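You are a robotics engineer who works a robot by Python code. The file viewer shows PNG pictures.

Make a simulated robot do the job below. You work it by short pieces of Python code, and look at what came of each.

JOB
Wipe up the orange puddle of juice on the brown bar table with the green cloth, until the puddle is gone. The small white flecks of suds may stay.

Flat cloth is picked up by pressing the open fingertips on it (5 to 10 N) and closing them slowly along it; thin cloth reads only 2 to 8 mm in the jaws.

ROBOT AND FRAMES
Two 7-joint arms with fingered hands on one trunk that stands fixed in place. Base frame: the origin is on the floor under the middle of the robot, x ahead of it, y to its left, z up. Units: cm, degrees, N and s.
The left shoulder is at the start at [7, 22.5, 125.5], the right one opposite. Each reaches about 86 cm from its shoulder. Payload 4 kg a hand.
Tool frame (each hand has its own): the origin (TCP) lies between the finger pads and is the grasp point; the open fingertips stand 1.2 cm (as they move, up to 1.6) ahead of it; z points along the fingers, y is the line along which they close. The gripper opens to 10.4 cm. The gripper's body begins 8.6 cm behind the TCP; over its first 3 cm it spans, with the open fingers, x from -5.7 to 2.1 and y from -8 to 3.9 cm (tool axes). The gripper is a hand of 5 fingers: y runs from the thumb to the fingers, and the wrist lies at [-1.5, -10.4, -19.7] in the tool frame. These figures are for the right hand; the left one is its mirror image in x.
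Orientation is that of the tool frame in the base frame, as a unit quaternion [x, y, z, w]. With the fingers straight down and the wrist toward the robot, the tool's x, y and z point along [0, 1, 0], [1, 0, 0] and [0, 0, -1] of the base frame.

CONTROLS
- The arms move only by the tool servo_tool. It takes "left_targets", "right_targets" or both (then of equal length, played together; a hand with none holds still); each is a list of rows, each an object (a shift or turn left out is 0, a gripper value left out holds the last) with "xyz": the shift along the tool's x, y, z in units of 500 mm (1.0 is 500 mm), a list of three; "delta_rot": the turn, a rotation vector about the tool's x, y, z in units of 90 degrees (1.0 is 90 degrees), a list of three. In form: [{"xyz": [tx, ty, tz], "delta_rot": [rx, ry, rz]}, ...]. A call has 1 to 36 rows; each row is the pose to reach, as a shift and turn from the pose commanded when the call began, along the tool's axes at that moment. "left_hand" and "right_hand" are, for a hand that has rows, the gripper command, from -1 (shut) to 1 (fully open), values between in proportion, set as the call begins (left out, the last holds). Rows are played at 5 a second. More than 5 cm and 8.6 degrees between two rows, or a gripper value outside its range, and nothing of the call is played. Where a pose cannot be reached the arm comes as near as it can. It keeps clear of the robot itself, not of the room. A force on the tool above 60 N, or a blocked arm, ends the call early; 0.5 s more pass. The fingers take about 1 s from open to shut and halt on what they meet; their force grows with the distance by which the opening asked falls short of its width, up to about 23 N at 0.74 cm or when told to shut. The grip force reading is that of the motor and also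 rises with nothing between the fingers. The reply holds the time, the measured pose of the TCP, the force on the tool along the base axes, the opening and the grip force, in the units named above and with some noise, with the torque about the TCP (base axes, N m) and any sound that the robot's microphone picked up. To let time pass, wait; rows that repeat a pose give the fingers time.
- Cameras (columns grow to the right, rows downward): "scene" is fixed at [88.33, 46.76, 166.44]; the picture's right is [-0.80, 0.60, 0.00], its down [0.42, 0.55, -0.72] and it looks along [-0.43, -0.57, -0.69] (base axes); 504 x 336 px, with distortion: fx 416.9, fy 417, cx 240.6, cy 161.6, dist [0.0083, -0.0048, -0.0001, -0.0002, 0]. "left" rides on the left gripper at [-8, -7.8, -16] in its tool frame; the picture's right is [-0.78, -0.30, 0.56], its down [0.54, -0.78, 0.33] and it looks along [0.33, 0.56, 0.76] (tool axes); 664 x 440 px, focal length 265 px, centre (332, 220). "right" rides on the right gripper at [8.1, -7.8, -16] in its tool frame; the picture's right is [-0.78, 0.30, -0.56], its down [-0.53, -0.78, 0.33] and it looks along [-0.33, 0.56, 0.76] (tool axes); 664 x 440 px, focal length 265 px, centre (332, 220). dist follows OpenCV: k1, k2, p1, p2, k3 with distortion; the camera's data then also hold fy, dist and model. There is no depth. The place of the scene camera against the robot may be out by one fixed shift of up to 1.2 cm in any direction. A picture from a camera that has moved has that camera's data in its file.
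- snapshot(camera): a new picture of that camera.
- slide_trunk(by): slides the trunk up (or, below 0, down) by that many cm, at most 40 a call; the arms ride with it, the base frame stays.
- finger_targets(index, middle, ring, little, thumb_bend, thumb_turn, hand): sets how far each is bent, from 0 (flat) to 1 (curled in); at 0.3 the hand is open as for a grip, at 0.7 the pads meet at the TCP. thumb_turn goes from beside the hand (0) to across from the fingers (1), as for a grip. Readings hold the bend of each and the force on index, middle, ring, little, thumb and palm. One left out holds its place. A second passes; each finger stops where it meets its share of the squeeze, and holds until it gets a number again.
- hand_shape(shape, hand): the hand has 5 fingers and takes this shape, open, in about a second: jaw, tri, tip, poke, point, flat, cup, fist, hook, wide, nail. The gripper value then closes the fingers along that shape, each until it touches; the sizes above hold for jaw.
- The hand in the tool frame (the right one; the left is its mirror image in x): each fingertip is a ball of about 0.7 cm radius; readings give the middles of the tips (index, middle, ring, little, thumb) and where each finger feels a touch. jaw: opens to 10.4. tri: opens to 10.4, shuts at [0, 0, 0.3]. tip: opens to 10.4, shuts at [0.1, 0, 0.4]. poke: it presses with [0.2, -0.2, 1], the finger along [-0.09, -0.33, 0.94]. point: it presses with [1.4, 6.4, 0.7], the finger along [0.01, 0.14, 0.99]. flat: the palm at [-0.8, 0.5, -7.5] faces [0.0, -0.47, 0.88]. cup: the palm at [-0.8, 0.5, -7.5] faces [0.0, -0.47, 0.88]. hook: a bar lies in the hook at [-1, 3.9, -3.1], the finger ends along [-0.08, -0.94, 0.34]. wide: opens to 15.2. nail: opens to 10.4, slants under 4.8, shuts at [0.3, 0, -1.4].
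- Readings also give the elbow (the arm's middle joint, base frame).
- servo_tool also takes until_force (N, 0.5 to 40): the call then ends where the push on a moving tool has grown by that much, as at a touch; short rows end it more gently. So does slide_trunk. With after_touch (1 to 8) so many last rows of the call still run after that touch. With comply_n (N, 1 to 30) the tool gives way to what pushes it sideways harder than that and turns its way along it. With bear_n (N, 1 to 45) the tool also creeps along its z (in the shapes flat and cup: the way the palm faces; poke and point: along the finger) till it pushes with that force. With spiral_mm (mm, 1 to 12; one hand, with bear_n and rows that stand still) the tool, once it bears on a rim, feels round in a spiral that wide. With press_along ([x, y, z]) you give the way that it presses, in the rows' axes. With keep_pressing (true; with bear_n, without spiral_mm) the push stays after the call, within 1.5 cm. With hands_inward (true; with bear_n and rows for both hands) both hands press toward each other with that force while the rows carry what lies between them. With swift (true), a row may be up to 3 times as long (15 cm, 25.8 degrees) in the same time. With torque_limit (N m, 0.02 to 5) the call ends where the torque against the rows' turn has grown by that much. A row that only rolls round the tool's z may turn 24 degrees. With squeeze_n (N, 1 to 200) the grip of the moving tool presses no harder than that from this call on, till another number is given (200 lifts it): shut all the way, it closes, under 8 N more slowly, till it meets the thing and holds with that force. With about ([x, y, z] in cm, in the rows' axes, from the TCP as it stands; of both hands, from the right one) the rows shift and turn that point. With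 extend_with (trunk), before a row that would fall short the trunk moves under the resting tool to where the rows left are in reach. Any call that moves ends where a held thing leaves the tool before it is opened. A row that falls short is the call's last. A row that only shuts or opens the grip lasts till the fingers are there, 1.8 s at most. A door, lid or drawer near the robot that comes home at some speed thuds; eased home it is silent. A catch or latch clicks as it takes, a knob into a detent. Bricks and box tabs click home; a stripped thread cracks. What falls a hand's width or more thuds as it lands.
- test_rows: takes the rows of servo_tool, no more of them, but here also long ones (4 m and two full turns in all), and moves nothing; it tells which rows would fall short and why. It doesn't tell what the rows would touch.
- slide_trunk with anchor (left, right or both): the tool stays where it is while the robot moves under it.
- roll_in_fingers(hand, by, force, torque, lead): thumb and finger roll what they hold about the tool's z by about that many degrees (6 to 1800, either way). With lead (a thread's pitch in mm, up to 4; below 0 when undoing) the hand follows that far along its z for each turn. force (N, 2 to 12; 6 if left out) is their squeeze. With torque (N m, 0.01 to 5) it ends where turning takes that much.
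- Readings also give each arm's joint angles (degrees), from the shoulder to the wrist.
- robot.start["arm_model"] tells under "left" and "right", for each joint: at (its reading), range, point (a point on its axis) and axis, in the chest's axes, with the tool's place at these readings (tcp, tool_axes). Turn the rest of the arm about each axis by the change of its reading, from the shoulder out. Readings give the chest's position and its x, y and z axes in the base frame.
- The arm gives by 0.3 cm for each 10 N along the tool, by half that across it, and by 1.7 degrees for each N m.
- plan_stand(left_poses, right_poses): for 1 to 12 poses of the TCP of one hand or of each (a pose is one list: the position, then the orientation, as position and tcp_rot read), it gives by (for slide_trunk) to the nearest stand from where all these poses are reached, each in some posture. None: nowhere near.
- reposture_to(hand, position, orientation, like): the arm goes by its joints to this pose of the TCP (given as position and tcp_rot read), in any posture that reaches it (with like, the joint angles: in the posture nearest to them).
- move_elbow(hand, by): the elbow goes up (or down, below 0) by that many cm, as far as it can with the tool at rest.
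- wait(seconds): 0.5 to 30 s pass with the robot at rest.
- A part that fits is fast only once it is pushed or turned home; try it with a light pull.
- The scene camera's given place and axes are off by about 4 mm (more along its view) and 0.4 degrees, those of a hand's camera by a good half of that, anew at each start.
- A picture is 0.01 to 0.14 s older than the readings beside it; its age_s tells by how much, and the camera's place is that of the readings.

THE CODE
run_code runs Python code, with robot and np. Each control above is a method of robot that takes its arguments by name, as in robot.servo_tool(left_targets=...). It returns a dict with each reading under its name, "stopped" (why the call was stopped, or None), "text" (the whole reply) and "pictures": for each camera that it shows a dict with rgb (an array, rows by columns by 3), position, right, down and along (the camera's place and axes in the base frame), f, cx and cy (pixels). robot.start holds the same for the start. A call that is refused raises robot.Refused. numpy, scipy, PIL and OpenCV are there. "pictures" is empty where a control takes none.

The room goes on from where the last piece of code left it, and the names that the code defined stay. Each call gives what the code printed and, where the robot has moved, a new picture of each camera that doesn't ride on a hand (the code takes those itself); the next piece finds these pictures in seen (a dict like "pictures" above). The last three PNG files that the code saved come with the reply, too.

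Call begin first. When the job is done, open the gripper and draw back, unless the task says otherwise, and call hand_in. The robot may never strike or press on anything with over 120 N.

Request:
begin()

```text
The code runs in /workdir/runs/start0.
clock: 0.0
left_position: [48.92, 28.4, 120.44]
left_tcp_rot: [0.707, 0.707, 0.0, 0.0]
left_contact_force: [-0.4, -0.1, -0.2]
left_ft_torque: [-0.01, 0.01, 0.02]
left_finger_gap: 10.38
left_grip_force: 0.0
left_shape: jaw
left_bend: [0.3, 0.3, 0.3, 0.3, 0.3, 0.97]
left_finger forces: [0.0, 0.1, 0.0, 0.1, 0.0, 0.0]
left_fingertips: [[-0.58, 5.77, 0.33], [1.1, 5.96, 0.45], [2.77, 6.01, 0.02], [4.22, 5.69, -1.92], [0.01, -5.84, 0.21]]
left_joint angles: [66.4, 55.3, -29.5, 120.1, 65.7, -108.3, 43.5]
left_elbow: [25.43, 49.06, 119.33]
right_position: [48.9, -21.86, 126.53]
right_tcp_rot: [0.708, 0.707, -0.001, 0.0]
right_contact_force: [-0.3, 0.4, -0.2]
right_ft_torque: [0.0, 0.03, 0.0]
right_finger_gap: 10.38
right_grip_force: 0.0
right_shape: jaw
right_bend: [0.3, 0.3, 0.3, 0.3, 0.3, 0.97]
right_finger forces: [0.1, 0.0, 0.0, 0.1, 0.0, 0.1]
right_fingertips: [[0.59, 5.84, 0.22], [-1.13, 5.82, 0.44], [-2.8, 5.9, 0.03], [-4.27, 5.76, -2.01], [0.0, -5.88, 0.22]]
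right_joint angles: [88.6, 47.3, -45.9, 115.4, -108.1, 112.1, -125.4]
right_elbow: [30.5, -45.66, 126.04]
trunk travel left (down, up): [-75.0, 19.0]
chest position: [0.03, -0.05, 125.45]
chest axes: [[1.0, -0.0002, -0.0002], [0.0002, 1.0, 0.0], [0.0002, 0.0, 1.0]]
at 0 s; pictures: scene
```

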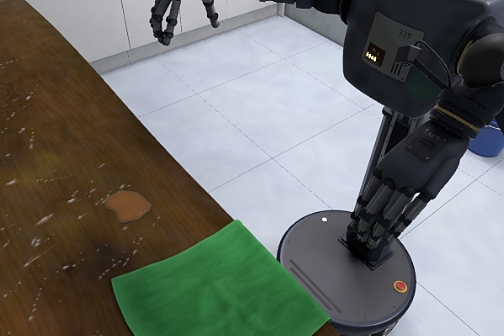

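```python
from PIL import Image
import cv2
print(robot.start.keys())
print(robot.start['arm_model'])
def save(p,name,scale=1):
    im=Image.fromarray(p['rgb'])
    if scale!=1: im=im.resize((int(im.width*scale),int(im.height*scale)),Image.LANCZOS)
    im.save(name)
def snap(c):
    r=robot.snapshot(camera=c)
    return r['pictures'][c]
P0={}
for c in ['scene','left','right']:
    P0[c]=snap(c)
    print(c,{k:v for k,v in P0[c].items() if k!='rgb'})
save(P0['scene'],'s.png',2.5); save(P0['left'],'l.png',1.5); save(P0['right'],'r.png',1.5)
```

```text
dict_keys(['stopped', 'text', 'clock', 'left_position', 'left_tcp_rot', 'left_contact_force', 'left_ft_torque', 'left_finger_gap', 'left_grip_force', 'left_shape', 'left_bend', 'left_finger forces', 'left_fingertips', 'left_joint angles', 'left_elbow', 'right_position', 'right_tcp_rot', 'right_contact_force', 'right_ft_torque', 'right_finger_gap', 'right_grip_force', 'right_shape', 'right_bend', 'right_finger forces', 'right_fingertips', 'right_joint angles', 'right_elbow', 'trunk travel left (down, up)', 'chest position', 'chest axes', 'pictures', 'arm_model'])
{'left': {'at': [66.41, 55.3, -29.46, 120.11, 65.66, -108.3, 43.55], 'range': [[-66.0, 170.0], [-23.0, 147.0], [-147.0, 147.0], [2.0, 144.0], [-164.0, 164.0], [-115.0, 115.0], [-172.0, 172.0]], 'point': [[6.98, 15.5, 0.01], [6.98, 22.5, 0.01], [12.14, 30.64, -2.25], [25.63, 49.07, -6.23], [30.83, 43.71, 0.6], [38.42, 29.91, 14.61], [41.73, 29.92, 10.22]], 'axis': [[0.0, -1.0, 0.0], [0.4, 0.0, 0.9165], [-0.5217, -0.8222, 0.2277], [0.4593, -0.4956, -0.7371], [-0.3602, 0.6546, -0.6646], [-0.5504, -0.7243, -0.4152], [-0.602, -0.0002, 0.7985]], 'slides': [False, False, False, False, False, False, False], 'tcp': [48.87, 28.42, -5.11], 'tool_axes': [[0.0004, 1.0, 0.0006], [1.0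, -0.0004, 0.0003], [0.0003, 0.0006, -1.0]]}, 'right': {'at': [88.56, 47.34, -45.91, 115.4, -108.09, 112.12, -125.4], 'range': [[-66.0, 170.0], [-23.0, 147.0], [-147.0, 147.0], [2.0, 144.0], [-164.0, 164.0], [-115.0, 115.0], [-172.0, 172.0]], 'point': [[6.98, -15.5, 0.01], [6.98, -22.5, 0.01], [13.68, -29.78, -0.16], [30.42, -45.8, 0.81], [34.12, -39.22, 7.56], [38.38, -23.3, 20.71], [41.69, -23.3, 16.31]], 'axis': [[0.0, -1.0, 0.0], [-0.0249, 0.0, -0.9997], [0.6774, -0.7354, -0.0169], [-0.4936, -0.4715, 0.7307], [0.2021, 0.755, 0.6238], [-0.6507, 0.5795, -0.4906], [0.602, -0.0001, -0.7985]], 'slides': [False, False, False, False, False, False, False], 'tcp': [48.83, -21.81, 0.98], 'tool_axes': [[0.0003, 1.0, 0.0001], [1.0, -0.0003, 0.0002], [0.0002, 0.0001, -1.0]]}}
scene {'position': array([ 88.33,  46.76, 166.44]), 'right': array([-0.7971,  0.6038,  0.    ]), 'down': array([ 0.4194,  0.5537, -0.7194]), 'along': array([-0.4344, -0.5734, -0.6946]), 'f': 416.9, 'cx': 240.6, 'cy': 161.6, 'fy': 417.0, 'dist': array([ 0.0083, -0.0048, -0.0001, -0.0002,  0.    ]), 'model': 'radial', 'age_s': 0.043}
left {'position': array([ 41.14,  20.25, 136.25]), 'right': array([-0.2971, -0.7755, -0.5571]), 'down': array([-0.7768,  0.5356, -0.3312]), 'along': array([ 0.5553,  0.3344, -0.7614]), 'f': 265.4, 'cx': 332.0, 'cy': 220.0, 'age_s': 0.052}
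right {'position': array([ 41.04, -13.76, 142.29]), 'right': array([ 0.2963, -0.7759,  0.5569]), 'down': array([-0.7769, -0.535 , -0.332 ]), 'along': array([ 0.5556, -0.3342, -0.7613]), 'f': 265.4, 'cx': 332.0, 'cy': 220.0, 'age_s': 0.025}
at 0 s; pictures: s.png, l.png, r.png
```

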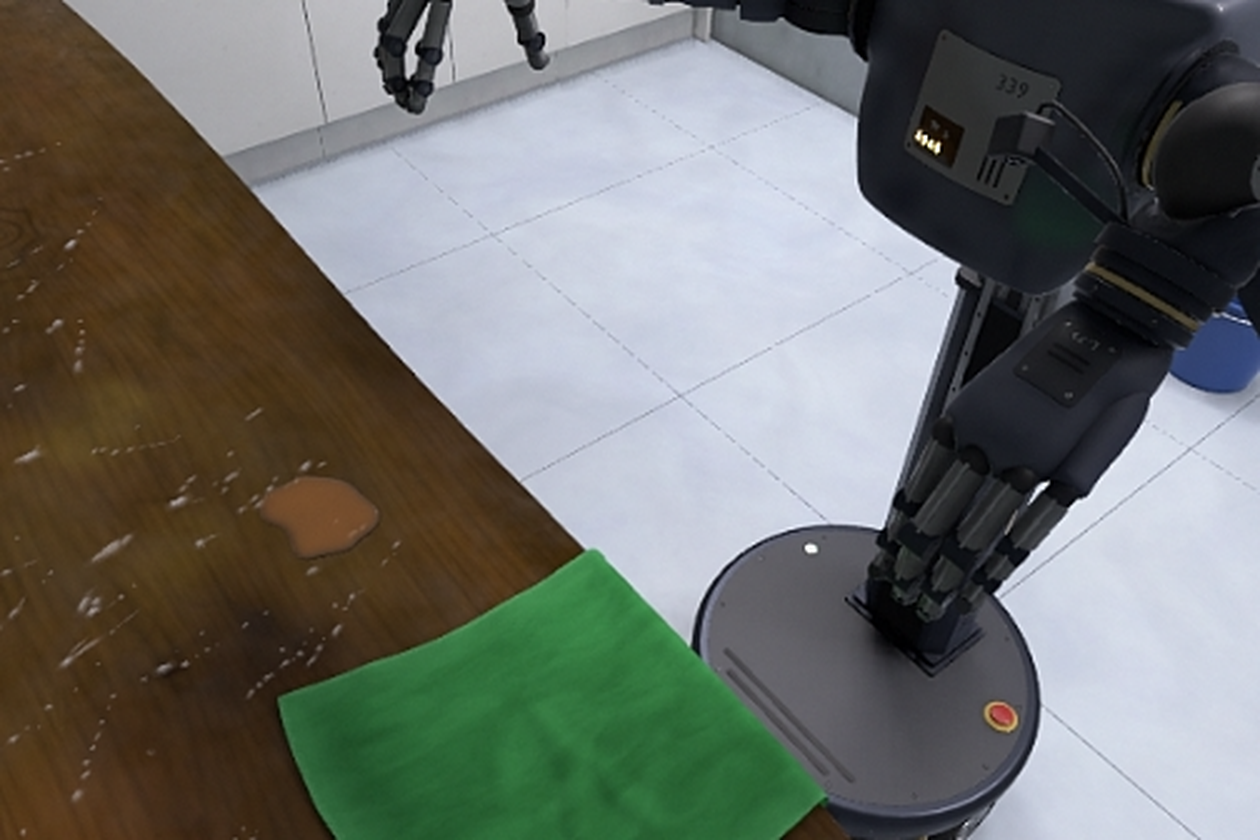

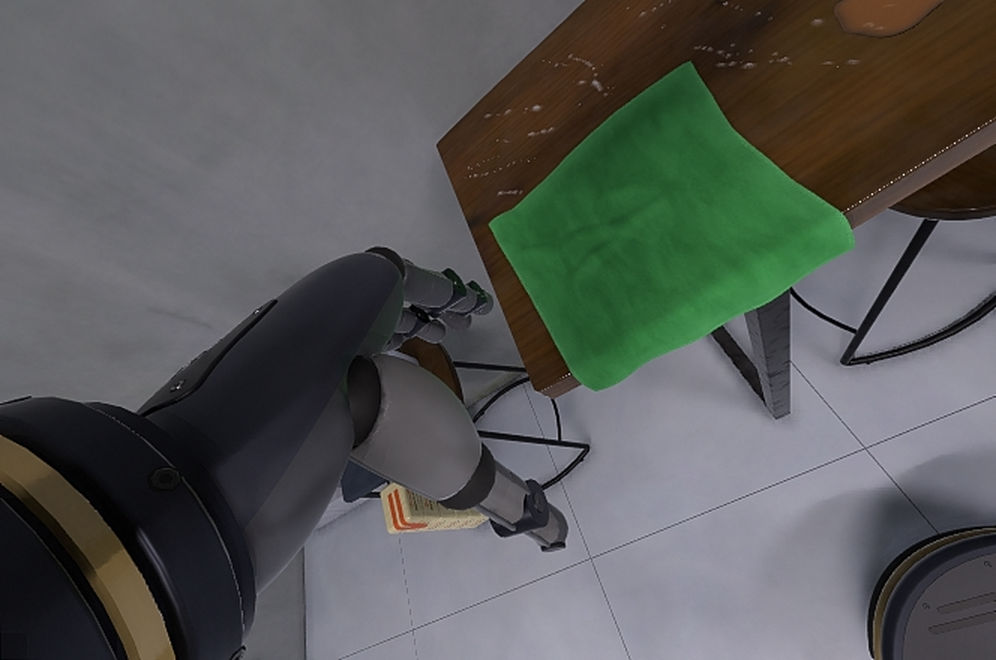

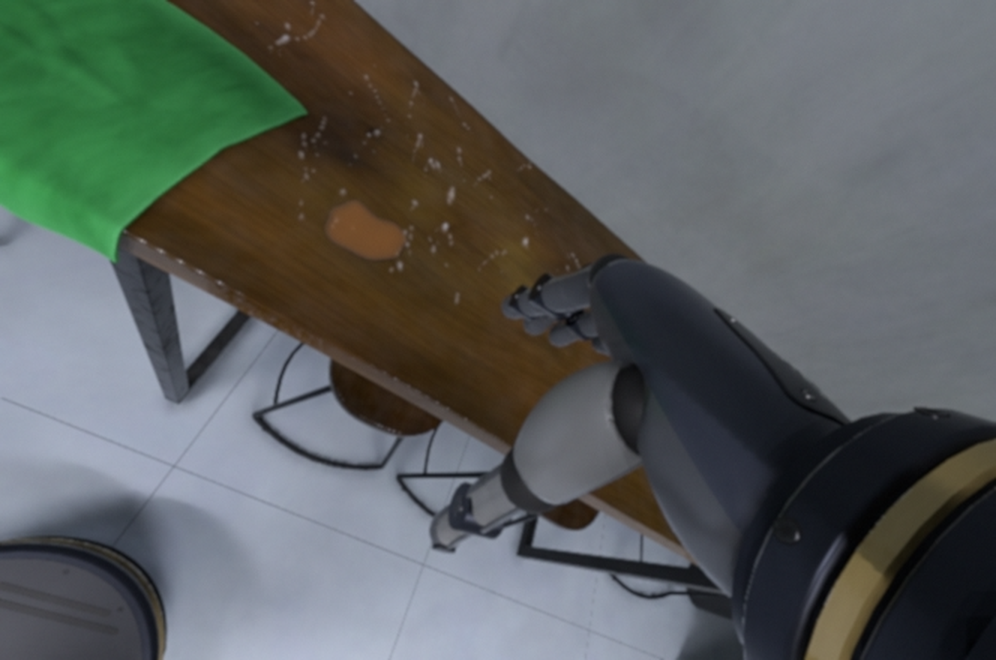

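```python
def ray(p,u,v):
    x=(u-p['cx'])/p['f']; y=(v-p['cy'])/p.get('fy',p['f'])
    if 'dist' in p:
        K=np.array([[p['f'],0,p['cx']],[0,p['fy'],p['cy']],[0,0,1]])
        x,y=cv2.undistortPoints(np.array([[[u,v]]],float),K,np.array(p['dist']))[0,0]
    d=p['right']*x+p['down']*y+p['along']
    return np.array(p['position']),d/np.linalg.norm(d)
def tri(obs):
    A=np.zeros((3,3));b=np.zeros(3);rs=[]
    for p,u,v in obs:
        o,d=ray(p,u,v);M=np.eye(3)-np.outer(d,d);A+=M;b+=M@o;rs.append((o,M))
    X=np.linalg.solve(A,b)
    return X.round(2),[round(float(np.linalg.norm(M@(X-o))),2) for o,M in rs]
def onz(p,u,v,z):
    o,d=ray(p,u,v);return (o+d*(z-o[2])/d[2]).round(2)
def proj(p,X):
    d=np.array(X)-p['position'];z=d@p['along']
    return (p['cx']+p['f']*(d@p['right'])/z,p['cy']+p['f']*(d@p['down'])/z)
S,L,R_=P0['scene'],P0['left'],P0['right']
print('cornerA',tri([(S,279/2.5,697/2.5),(L,691/1.5,62/1.5),(R_,307/1.5,113/1.5)]))
print('puddle',tri([(S,320/2.5,515/2.5),(R_,366/1.5,231/1.5)]))
print('cornerB hanging',tri([(L,853/1.5,248/1.5),(R_,114/1.5,262/1.5)]))
print('edge',tri([(S,590/2.5,549/2.5),(L,845/1.5,214/1.5),(R_,122/1.5,231/1.5)]))
```

```text
cornerA (array([ 82.89,   2.37, 100.2 ]), [0.34, 0.09, 0.35])
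puddle (array([ 73.14, -11.21, 100.09]), [0.31, 0.31])
cornerB hanging (array([55.91,  4.77, 96.83]), [0.13, 0.13])
edge (array([ 57.55,   4.74, 100.12]), [0.12, 0.11, 0.14])
at 0 s; pictures: none, as the robot has not moved
```

```python
def topdown(p,z=100.1,xr=(45,115),yr=(-45,55),s=10,grid=True):
    xs=np.arange(xr[1],xr[0],-1/s); ys=np.arange(yr[1],yr[0],-1/s)
    X,Y=np.meshgrid(xs,ys,indexing='ij')
    D=np.stack([X,Y,np.full_like(X,z)],-1)-p['position']
    zz=D@p['along'];x=(D@p['right'])/zz;y=(D@p['down'])/zz
    if 'dist' in p:
        r2=x*x+y*y;k=1+p['dist'][0]*r2+p['dist'][1]*r2*r2;x=x*k;y=y*k
    u=p['cx']+p['f']*x;v=p['cy']+p['f']*y
    u[zz<=0]=-10
    im=cv2.remap(p['rgb'],u.astype(np.float32),v.astype(np.float32),cv2.INTER_CUBIC)
    if grid:
        for gx in range(int(np.ceil(xr[0]/10))*10,int(xr[1])+1,10):
            r=int((xr[1]-gx)*s);cv2.line(im,(0,r),(12,r),(255,255,0),1);cv2.putText(im,str(gx),(14,r+4),0,0.4,(255,255,0))
            for gy in range(int(np.ceil(yr[0]/10))*10,int(yr[1])+1,10):
                c=int((yr[1]-gy)*s);cv2.drawMarker(im,(c,r),(0,255,255),0,6)
        for gy in range(int(np.ceil(yr[0]/10))*10,int(yr[1])+1,10):
            c=int((yr[1]-gy)*s);cv2.putText(im,str(gy),(c-8,12),0,0.4,(255,255,0))
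    return im
for c in P0: Image.fromarray(topdown(P0[c])).save('t_'+c+'.png')
```

```text
at 0 s; pictures: t_scene.png, t_left.png, t_right.png
```

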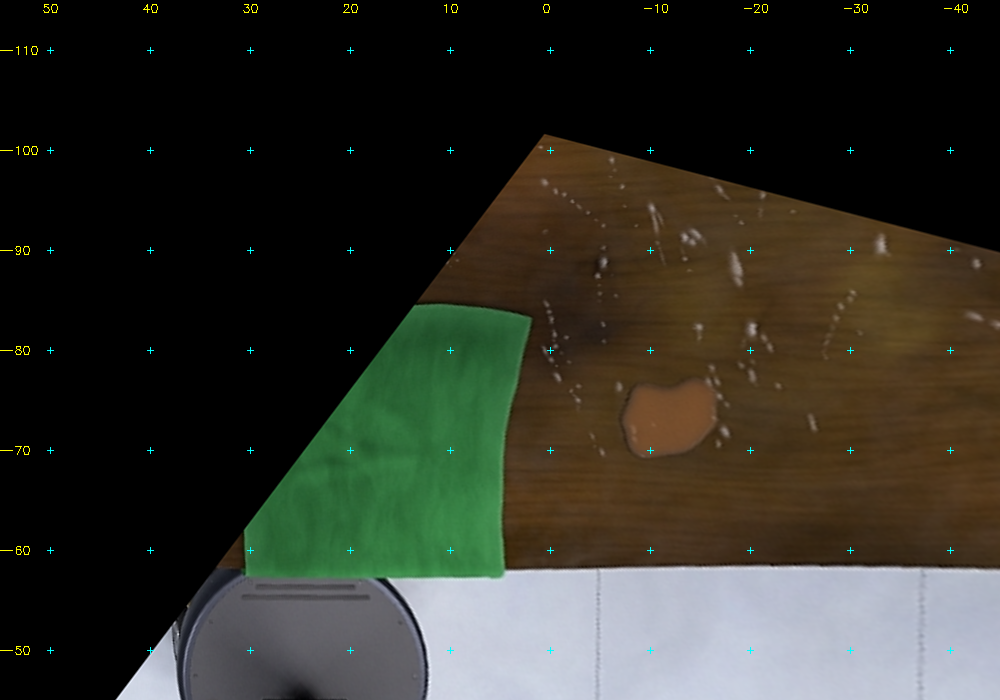

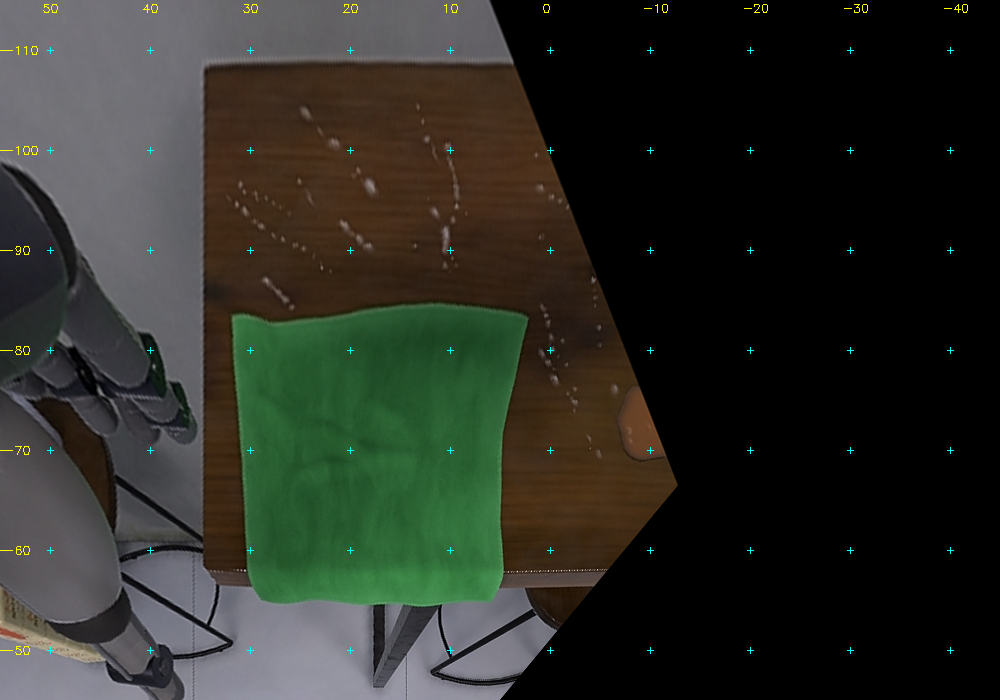

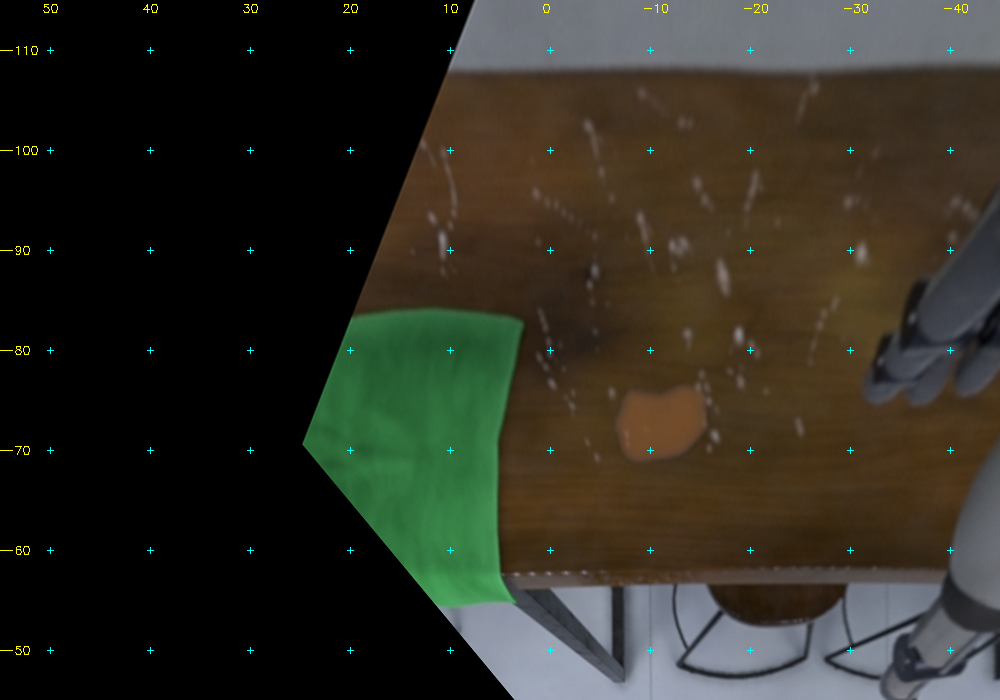

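```python
from scipy.spatial.transform import Rotation as Rot
state=dict(robot.start)
def upd(r):
    for k,v in r.items():
        if k not in('pictures',): state[k]=v
    return r
def pose(h): return np.array(state[h+'_position'],float),Rot.from_quat(state[h+'_tcp_rot'])
R0=Rot.from_matrix(np.array([[0,1,0],[1,0,0],[0,0,-1]],float).T)
def ori(yaw=0,tilt=0,roll=0):
    # yaw about base z; tilt>0: fingers lean forward (toward tool y)
    return Rot.from_euler('z',yaw,degrees=True)*Rot.from_euler('y',-tilt,degrees=True)*Rot.from_euler('x',roll,degrees=True)*R0
def rows_to(h,wps,step=3.0,astep=6.0,base=None):
    p0,r0=base if base is not None else pose(h)
    rows=[];pp,rp=p0,r0
    for p,r in wps:
        p=np.array(p,float); r=rp if r is None else r
        dv=(rp.inv()*r).as_rotvec()
        n=max(1,int(np.ceil(max(np.linalg.norm(p-pp)/step,np.degrees(np.linalg.norm(dv))/astep))))
        for i in range(1,n+1):
            pi=pp+(p-pp)*i/n; ri=rp*Rot.from_rotvec(dv*i/n)
            rows.append({'xyz':list(map(float,r0.inv().apply(pi-p0)/50)),'delta_rot':list(map(float,np.degrees((r0.inv()*ri).as_rotvec())/90))})
        pp,rp=p,r
    return rows
def show(r,h):
    print('stopped:',r.get('stopped'),'|',{k[len(h)+1:]:r[k] for k in r if k.startswith(h+'_') and k[len(h)+1:] in('position','tcp_rot','contact_force','finger_gap','grip_force','finger forces','elbow','joint angles')},'t',r.get('clock'))
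def move(h,wps,step=3.0,astep=6.0,grip=None,hold=0,**kw):
    rows=rows_to(h,wps,step,astep); rows+= [rows[-1]]*hold
    a={h+'_targets':rows}
    if grip is not None:a[h+'_hand']=grip
    r=upd(robot.servo_tool(**a,**kw));show(r,h);return r
def test(h,wps,step=30,astep=60):
    r=robot.test_rows(**{h+'_targets':rows_to(h,wps,step,astep)});print(r['text'])
test('right',[([60,-10,115],ori(15)),([70,14,110],ori(30)),([70,14,101],ori(30)),([73,-12,101],ori(30)),([80,-20,101],ori(30)),([66,-20,101],ori(30))])
test('right',[([60,-10,115],ori(15)),([71,17,110],ori(30)),([71,17,101],ori(30))])
test('left',[([71,17,112],ori(0)),([71,17,101],ori(0)),([73,-12,101],ori(-25,20)),([78,-18,101],ori(-25,20))])
```

```text
right hand would fall short: row 4, 5, 6 (row 4: joint 7 at its end (1 is at the shoulder); short by 1.5 cm and 0.0 degrees; another posture of the arm reaches the last pose; with extend_with the robot looks for a place from which the rows are in reach)
right fingertips at the last pose, as now bent (base frame): [[70.7, -16.5, 100.7], [71.6, -17.9, 100.6], [72.5, -19.4, 101.0], [73.1, -20.8, 102.9], [60.9, -22.8, 100.8]]
right hand would fall short: row 2, 3 (row 2: the arm is stretched; short by 1.3 cm and 1.0 degrees; no clear posture reaches the last pose from here; it does with the tool turned by [15.0, -26.0, 0.0] degrees about the base axes; with extend_with the robot looks for a place from which the rows are in reach)
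right fingertips at the last pose, as now bent (base frame): [[75.7, 20.5, 100.7], [76.6, 19.1, 100.6], [77.5, 17.7, 101.0], [78.0, 16.3, 102.9], [65.8, 14.2, 100.8]]
left hand would fall short: row 4 (row 4: the arm would meet the robot's body; short by 2.3 cm and 0.0 degrees; no clear posture reaches the last pose from here; with extend_with the robot looks for a place from which the rows are in reach)
left fingertips at the last pose, as now bent (base frame): [[82.7, -20.9, 102.6], [83.6, -19.4, 102.6], [84.2, -17.8, 103.0], [84.0, -16.1, 104.7], [73.0, -15.7, 98.7]]
at 0 s; pictures: scene
```

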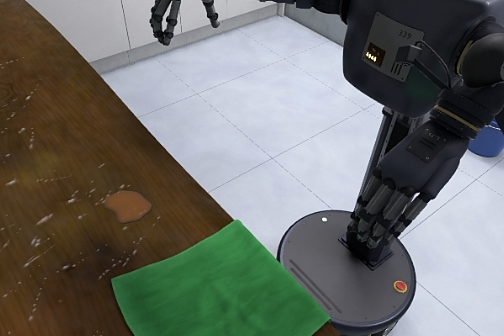

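```python
AM=robot.start['arm_model']
def fk(h,q,chest=None):
    m=AM[h]; chest=np.array(state['chest position']) if chest is None else chest
    T=np.eye(4);pts=[]
    for i in range(7):
        a=np.array(m['axis'][i]);a=a/np.linalg.norm(a);p=np.array(m['point'][i])
        pts.append((T@np.r_[p,1])[:3]+chest)
        Rm=Rot.from_rotvec(a*np.radians(q[i]-m['at'][i])).as_matrix()
        Ti=np.eye(4);Ti[:3,:3]=Rm;Ti[:3,3]=p-Rm@p;T=T@Ti
    return (T@np.r_[m['tcp'],1])[:3]+chest,Rot.from_matrix(T[:3,:3]@np.array(m['tool_axes']).T),pts
for yaw in (20,10,0):
    print('yaw',yaw)
    test('right',[([60,-10,115],ori(15)),([69,13,110],ori(30)),([69,13,101],ori(30)),([73,-12,101],ori(yaw)),([79,-20,101],ori(yaw)),([66,-20,101],ori(yaw)),([66,-4,101],ori(yaw)),([79,-4,101],ori(yaw))])
for yaw in (20,10):
    print('const yaw',yaw)
    test('right',[([60,-10,115],ori(yaw)),([69,13,110],ori(yaw)),([69,13,101],ori(yaw)),([73,-12,101],ori(yaw)),([79,-20,101],ori(yaw)),([66,-20,101],ori(yaw)),([66,-4,101],ori(yaw)),([79,-4,101],ori(yaw))])
```

```text
yaw 20
right hand would fall short: row 5, 8 (row 5: joint 7 at its end (1 is at the shoulder); short by 3.9 cm and 1.0 degrees; the last pose is in reach with the trunk moved by -5.0 cm; with extend_with the robot looks for a place from which the rows are in reach)
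right fingertips at the last pose, as now bent (base frame): [[84.2, -1.3, 100.7], [84.9, -2.9, 100.6], [85.5, -4.5, 101.0], [85.8, -6.0, 102.9], [73.4, -5.9, 100.8]]
yaw 10
every row is in reach
right fingertips at the last pose, as now bent (base frame): [[84.6, -2.3, 100.7], [85.0, -3.9, 100.6], [85.3, -5.6, 101.0], [85.3, -7.1, 102.9], [73.2, -4.9, 100.8]]
yaw 0
every row is in reach
right fingertips at the last pose, as now bent (base frame): [[84.8, -3.3, 100.7], [84.9, -5.0, 100.6], [84.9, -6.7, 101.0], [84.7, -8.2, 102.9], [73.1, -3.9, 100.8]]
const yaw 20
right hand would fall short: row 5, 8 (row 5: joint 7 at its end (1 is at the shoulder); short by 3.9 cm and 1.0 degrees; the last pose is in reach with the trunk moved by -5.0 cm; with extend_with the robot looks for a place from which the rows are in reach)
right fingertips at the last pose, as now bent (base frame): [[84.2, -1.3, 100.7], [84.9, -2.9, 100.6], [85.5, -4.5, 101.0], [85.8, -6.0, 102.9], [73.4, -5.9, 100.8]]
const yaw 10
every row is in reach
right fingertips at the last pose, as now bent (base frame): [[84.6, -2.3, 100.7], [85.0, -3.9, 100.6], [85.3, -5.6, 101.0], [85.3, -7.1, 102.9], [73.2, -4.9, 100.8]]
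at 0 s; pictures: scene
```

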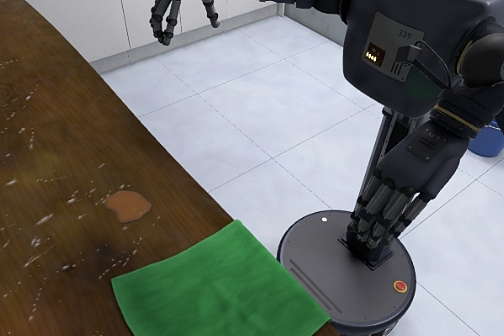

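```python
test('left',[([46,37,122],ori(-35))])
move('left',[([46,37,122],ori(-35))])
move('right',[([60,-10,116],ori(10)),([69,13,108],ori(10))],hold=1)
def look(cs=('left','right'),sc=1.5):
    out={}
    for c in cs:
        out[c]=snap(c); save(out[c],c+'.png',2.5 if c=='scene' else sc)
    return out
P=look(('scene','left','right'))
```

```text
every row is in reach
left fingertips at the last pose, as now bent (base frame): [[50.4, 33.2, 121.6], [51.4, 34.5, 121.5], [52.5, 35.9, 121.9], [53.1, 37.3, 123.8], [41.1, 40.4, 121.7]]
stopped: None | {'position': [45.87, 37.1, 122.05], 'tcp_rot': [0.888, 0.46, 0.0, 0.002], 'contact_force': [0.1, 0.4, -0.1], 'finger_gap': 10.38, 'grip_force': 0.1, 'finger forces': [0.1, 0.1, 0.0, 0.0, 0.1, 0.1], 'joint angles': [56.7, 72.1, -17.3, 106.7, 95.5, -94.7, -4.7], 'elbow': [16.93, 54.04, 121.15]} t 1.7
stopped: None | {'position': [68.97, 13.25, 107.94], 'tcp_rot': [0.641, 0.767, 0.003, -0.001], 'contact_force': [0.3, -0.3, 0.2], 'finger_gap': 10.38, 'grip_force': 0.1, 'finger forces': [0.0, 0.0, 0.0, 0.0, 0.0, 0.1], 'joint angles': [88.8, -11.8, -81.9, 41.7, -123.1, 67.8, -132.8], 'elbow': [39.01, -13.97, 125.38]} t 5.7
at 6 s; pictures: scene, scene.png, left.png, right.png
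```

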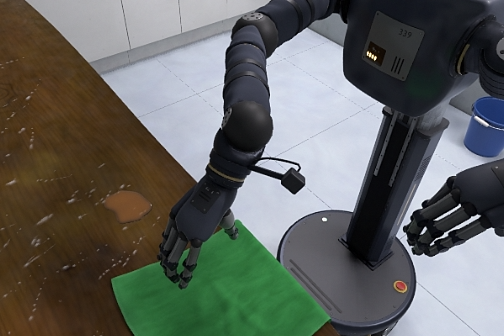

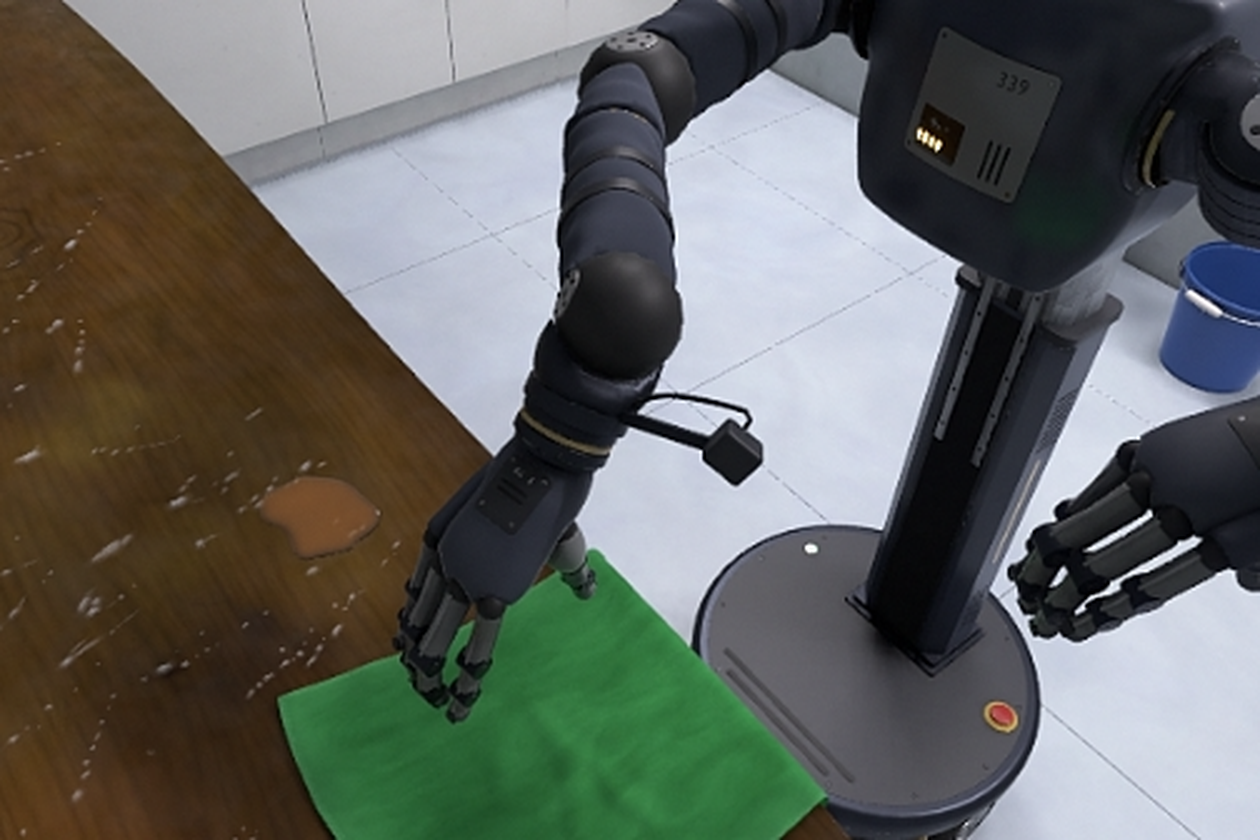

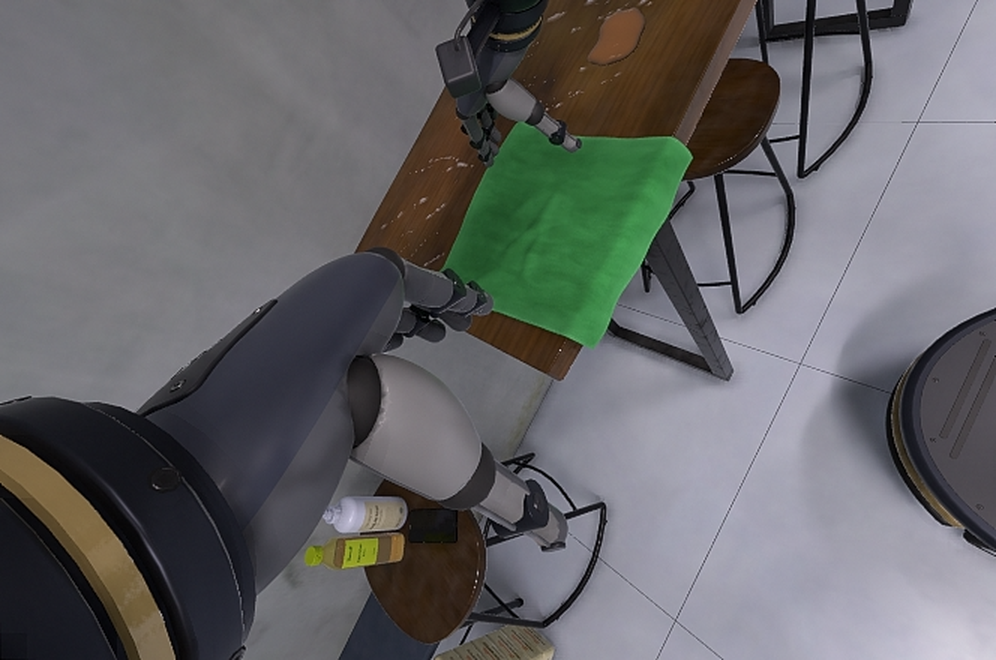

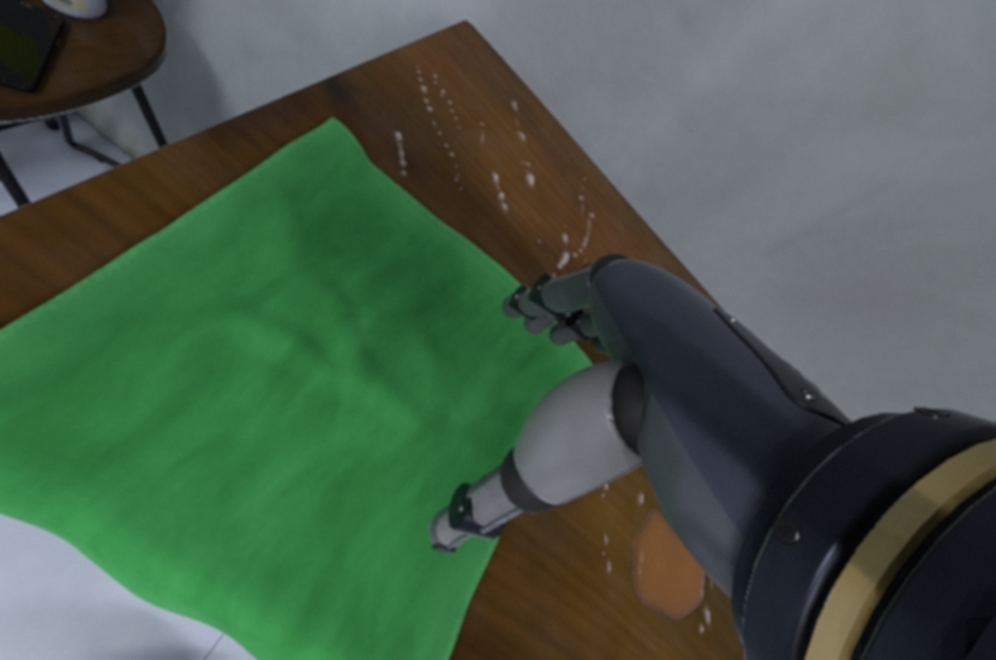

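```python
move('right',[([69,13.2,103.5],ori(10))],step=2)
move('right',[([69,13.2,100.3],ori(10))],step=0.3,until_force=4)
r=upd(robot.wait(seconds=0.5));show(r,'right');print(r['text'])
```

```text
stopped: None | {'position': [69.07, 12.95, 103.57], 'tcp_rot': [0.644, 0.765, -0.002, 0.003], 'contact_force': [0.2, 0.2, 1.1], 'finger_gap': 10.38, 'grip_force': 0.0, 'finger forces': [0.1, 0.1, 0.0, 0.1, 0.1, 0.0], 'joint angles': [85.2, -11.9, -84.7, 41.5, -125.3, 64.8, -130.7], 'elbow': [38.83, -14.15, 123.25]} t 6.8
stopped: stopped in row 11 (right hand): the force on the tool changed by as much as was asked; the commanded pose now lies on the row's line, as far along as the tool got | {'position': [69.03, 13.21, 101.2], 'tcp_rot': [0.645, 0.764, 0.001, 0.002], 'contact_force': [0.1, 0.2, 0.5], 'finger_gap': 10.38, 'grip_force': 0.0, 'finger forces': [0.0, 0.0, 0.0, 0.0, 0.0, 0.1], 'joint angles': [83.2, -12.4, -86.1, 40.6, -126.3, 62.5, -129.7], 'elbow': [38.69, -13.56, 121.99]} t 9.4
stopped: None | {'position': [68.89, 13.33, 101.3], 'tcp_rot': [0.644, 0.765, 0.0, 0.0], 'contact_force': [1.1, 0.1, 1.3], 'finger_gap': 10.39, 'grip_force': 0.1, 'finger forces': [0.0, 0.0, 0.1, 0.0, 0.0, 0.1], 'joint angles': [83.2, -12.3, -85.9, 40.7, -126.1, 62.6, -129.6], 'elbow': [38.69, -13.56, 121.99]} t 9.9
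clock: 9.9
left_position: [45.95, 37.0, 122.04]
left_tcp_rot: [0.888, 0.461, 0.001, 0.0]
left_contact_force: [0.4, -0.7, 0.1]
left_mean force: [0.06, -0.38, 0.13]
left_ft_torque: [0.0, -0.01, 0.0]
left_finger_gap: 10.38
left_grip_force: 0.0
left_shape: jaw
left_bend: [0.3, 0.3, 0.3, 0.3, 0.3, 0.97]
left_finger forces: [0.0, 0.0, 0.0, 0.0, 0.1, 0.0]
left_fingertips: [[-0.58, 5.77, 0.33], [1.1, 5.96, 0.45], [2.77, 6.01, 0.02], [4.22, 5.69, -1.92], [0.01, -5.84, 0.21]]
left_joint angles: [56.3, 72.5, -17.7, 106.9, 95.5, -93.9, -4.7]
left_elbow: [16.69, 53.59, 121.6]
right_position: [68.89, 13.33, 101.3]
right_tcp_rot: [0.644, 0.765, 0.0, 0.0]
right_contact_force: [1.1, 0.1, 1.3]
right_mean force: [-0.06, -0.27, 1.5]
right_ft_torque: [0.02, -0.05, -0.04]
right_finger_gap: 10.39
right_grip_force: 0.1
right_shape: jaw
right_bend: [0.3, 0.3, 0.3, 0.3, 0.3, 0.97]
right_finger forces: [0.0, 0.0, 0.1, 0.0, 0.0, 0.1]
right_fingertips: [[0.59, 5.84, 0.22], [-1.13, 5.82, 0.44], [-2.8, 5.9, 0.03], [-4.27, 5.76, -2.01], [0.0, -5.88, 0.22]]
right_joint angles: [83.2, -12.3, -85.9, 40.7, -126.1, 62.6, -129.6]
right_elbow: [38.69, -13.56, 121.99]
trunk travel left (down, up): [-75.2, 18.8]
chest position: [-0.09, -0.0, 125.68]
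chest axes: [[1.0, 0.0, 0.0], [0.0, 1.0, -0.0001], [0.0, 0.0001, 1.0]]
at 10 s; pictures: scene
```

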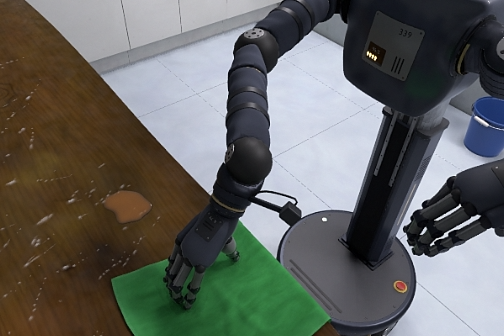

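```python
still={'xyz':[0,0,0],'delta_rot':[0,0,0]}
r=upd(robot.servo_tool(right_targets=[still]*5,bear_n=7));show(r,'right')
for g in (0.7,0.4,0.1,-0.2,-0.5,-0.75,-1):
    r=upd(robot.servo_tool(right_targets=[still]*3,right_hand=g,bear_n=7));show(r,'right')
print(r['right_fingertips'])
P=look(('scene','left','right'))
```

```text
stopped: None | {'position': [69.0, 13.1, 101.26], 'tcp_rot': [0.645, 0.764, 0.004, 0.003], 'contact_force': [-0.9, -1.9, 7.4], 'finger_gap': 10.38, 'grip_force': 0.0, 'finger forces': [0.0, 0.0, 0.0, 0.1, 0.0, 0.1], 'joint angles': [83.0, -12.2, -86.2, 41.1, -126.7, 62.2, -129.0], 'elbow': [38.63, -13.77, 121.84]} t 11.2
stopped: None | {'position': [68.91, 13.25, 101.33], 'tcp_rot': [0.644, 0.765, 0.001, -0.003], 'contact_force': [-1.8, -0.1, 11.2], 'finger_gap': 8.27, 'grip_force': 6.7, 'finger forces': [0.0, 0.0, 0.1, 0.0, 0.1, 0.1], 'joint angles': [83.2, -12.4, -85.8, 40.3, -125.8, 62.5, -130.1], 'elbow': [38.51, -13.36, 122.11]} t 12.3
stopped: None | {'position': [69.04, 13.24, 101.18], 'tcp_rot': [0.644, 0.765, 0.003, 0.001], 'contact_force': [3.1, 0.5, 6.9], 'finger_gap': 4.43, 'grip_force': 1.2, 'finger forces': [0.0, 0.0, 0.0, 0.0, 0.0, 0.0], 'joint angles': [83.1, -12.4, -86.0, 40.4, -126.2, 62.2, -129.7], 'elbow': [38.51, -13.36, 122.11]} t 13.4
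stopped: None | {'position': [68.88, 13.31, 101.3], 'tcp_rot': [0.645, 0.764, 0.001, 0.001], 'contact_force': [-1.6, -1.3, 5.9], 'finger_gap': 5.96, 'grip_force': 8.9, 'finger forces': [0.0, 0.0, 0.0, 0.1, 0.1, 0.1], 'joint angles': [83.1, -12.4, -86.0, 40.5, -126.2, 62.4, -129.6], 'elbow': [38.51, -13.36, 122.11]} t 15.1
stopped: None | {'position': [69.03, 13.26, 101.17], 'tcp_rot': [0.644, 0.765, 0.001, 0.0], 'contact_force': [0.9, -0.3, 6.1], 'finger_gap': 2.54, 'grip_force': 2.3, 'finger forces': [0.0, 0.0, 0.0, 0.0, 0.1, 0.1], 'joint angles': [83.0, -12.3, -86.0, 40.6, -126.2, 62.2, -129.6], 'elbow': [38.63, -13.58, 122.1]} t 16.2
stopped: None | {'position': [68.74, 13.3, 101.2], 'tcp_rot': [0.644, 0.765, 0.001, -0.001], 'contact_force': [-0.5, -0.4, 8.8], 'finger_gap': 2.74, 'grip_force': 0.2, 'finger forces': [0.0, 0.0, 0.0, 0.0, 0.0, 0.0], 'joint angles': [83.1, -12.3, -86.0, 40.6, -126.1, 62.3, -129.7], 'elbow': [38.63, -13.58, 122.1]} t 17.3
stopped: None | {'position': [68.83, 13.22, 101.22], 'tcp_rot': [0.645, 0.764, 0.001, -0.002], 'contact_force': [0.9, -0.2, 4.2], 'finger_gap': 1.32, 'grip_force': 8.6, 'finger forces': [0.0, 0.0, 0.0, 0.1, 0.0, 0.0], 'joint angles': [83.1, -12.3, -86.0, 40.6, -126.1, 62.4, -129.7], 'elbow': [38.63, -13.58, 122.1]} t 18.4
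stopped: None | {'position': [68.98, 13.09, 101.12], 'tcp_rot': [0.645, 0.764, 0.003, 0.0], 'contact_force': [0.7, -1.7, 7.3], 'finger_gap': 0.59, 'grip_force': 22.9, 'finger forces': [0.1, 0.1, 0.0, 0.0, 0.1, 0.0], 'joint angles': [83.1, -12.3, -86.0, 40.6, -126.2, 62.3, -129.6], 'elbow': [38.47, -13.37, 122.11]} t 19.7
[[0.74, 1.03, 0.41], [-1.15, 0.85, 0.3], [-2.76, 0.43, 0.11], [-4.3, 0.79, -1.2], [0.17, -0.7, 0.07]]
at 20 s; pictures: scene, scene.png, left.png, right.png
```

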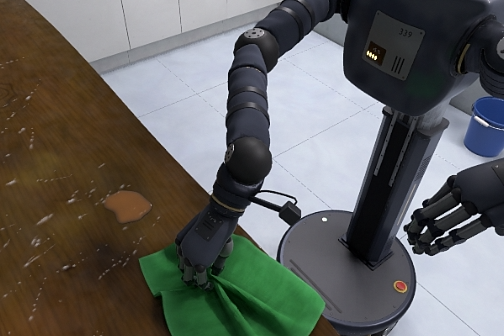

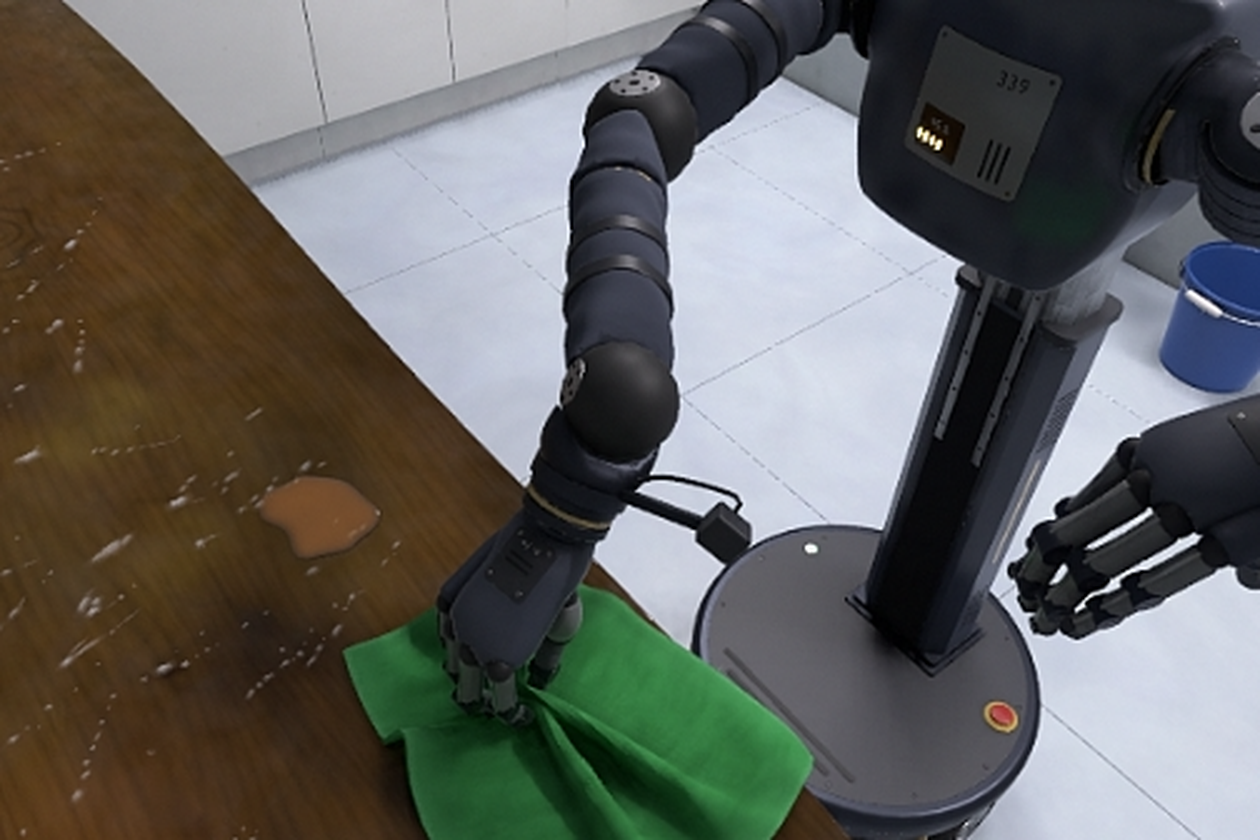

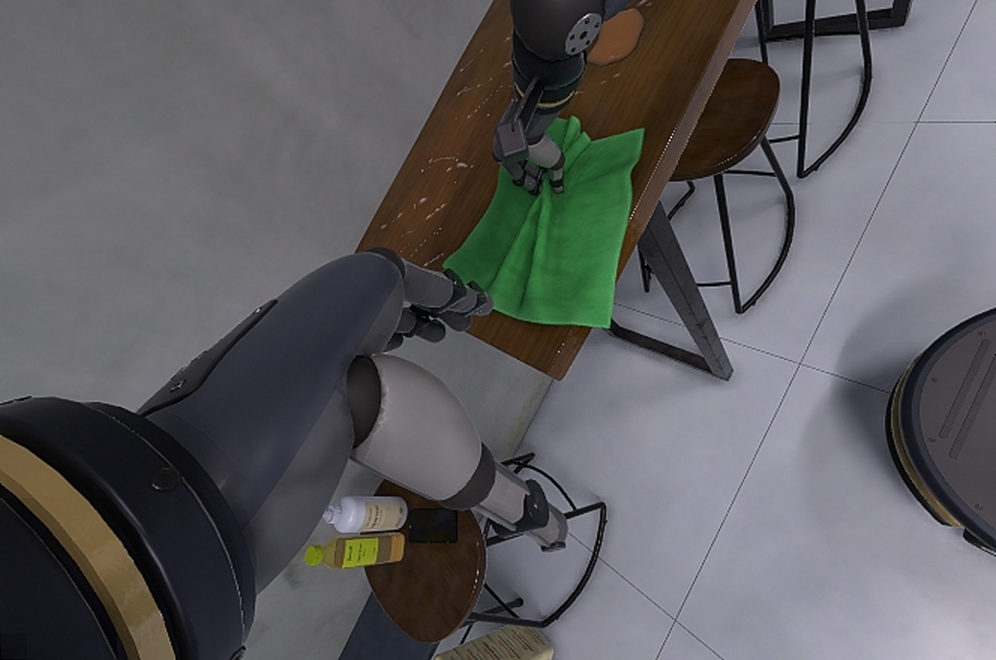

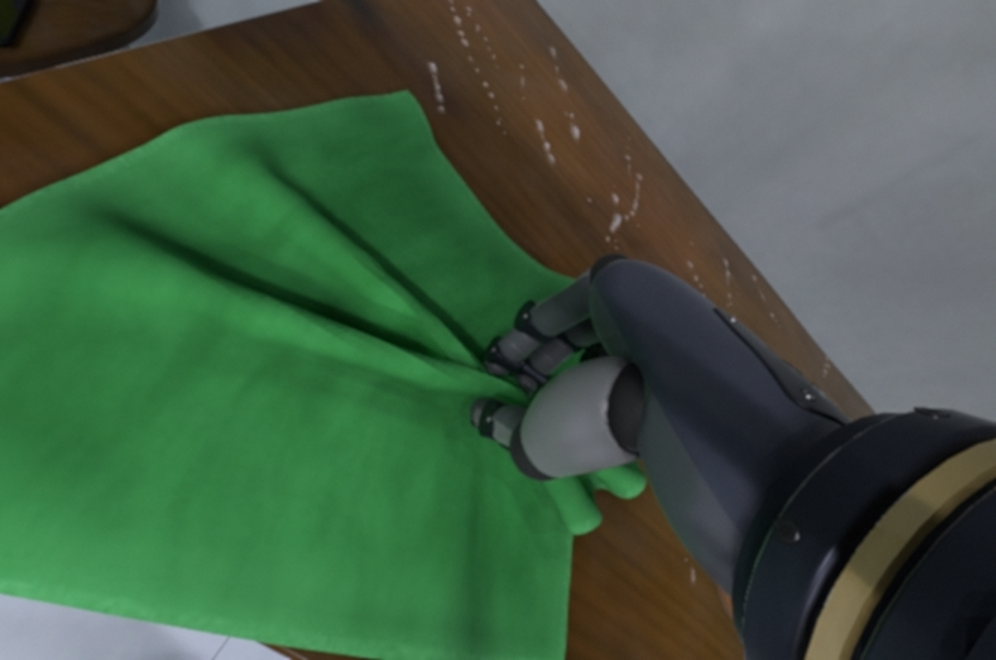

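```python
move('right',[([69.5,13,105],ori(10))],step=0.8,hold=1)
P=look(('scene','left','right'))
```

```text
stopped: None | {'position': [69.35, 13.18, 104.6], 'tcp_rot': [0.641, 0.767, -0.003, 0.0], 'contact_force': [-0.1, -0.4, 0.5], 'finger_gap': 0.27, 'grip_force': 22.6, 'finger forces': [0.1, 0.0, 0.0, 0.1, 0.0, 0.1], 'joint angles': [86.5, -13.1, -84.3, 38.6, -123.0, 64.7, -133.2], 'elbow': [38.5, -12.77, 124.18]} t 21.6
at 22 s; pictures: scene, scene.png, left.png, right.png
```

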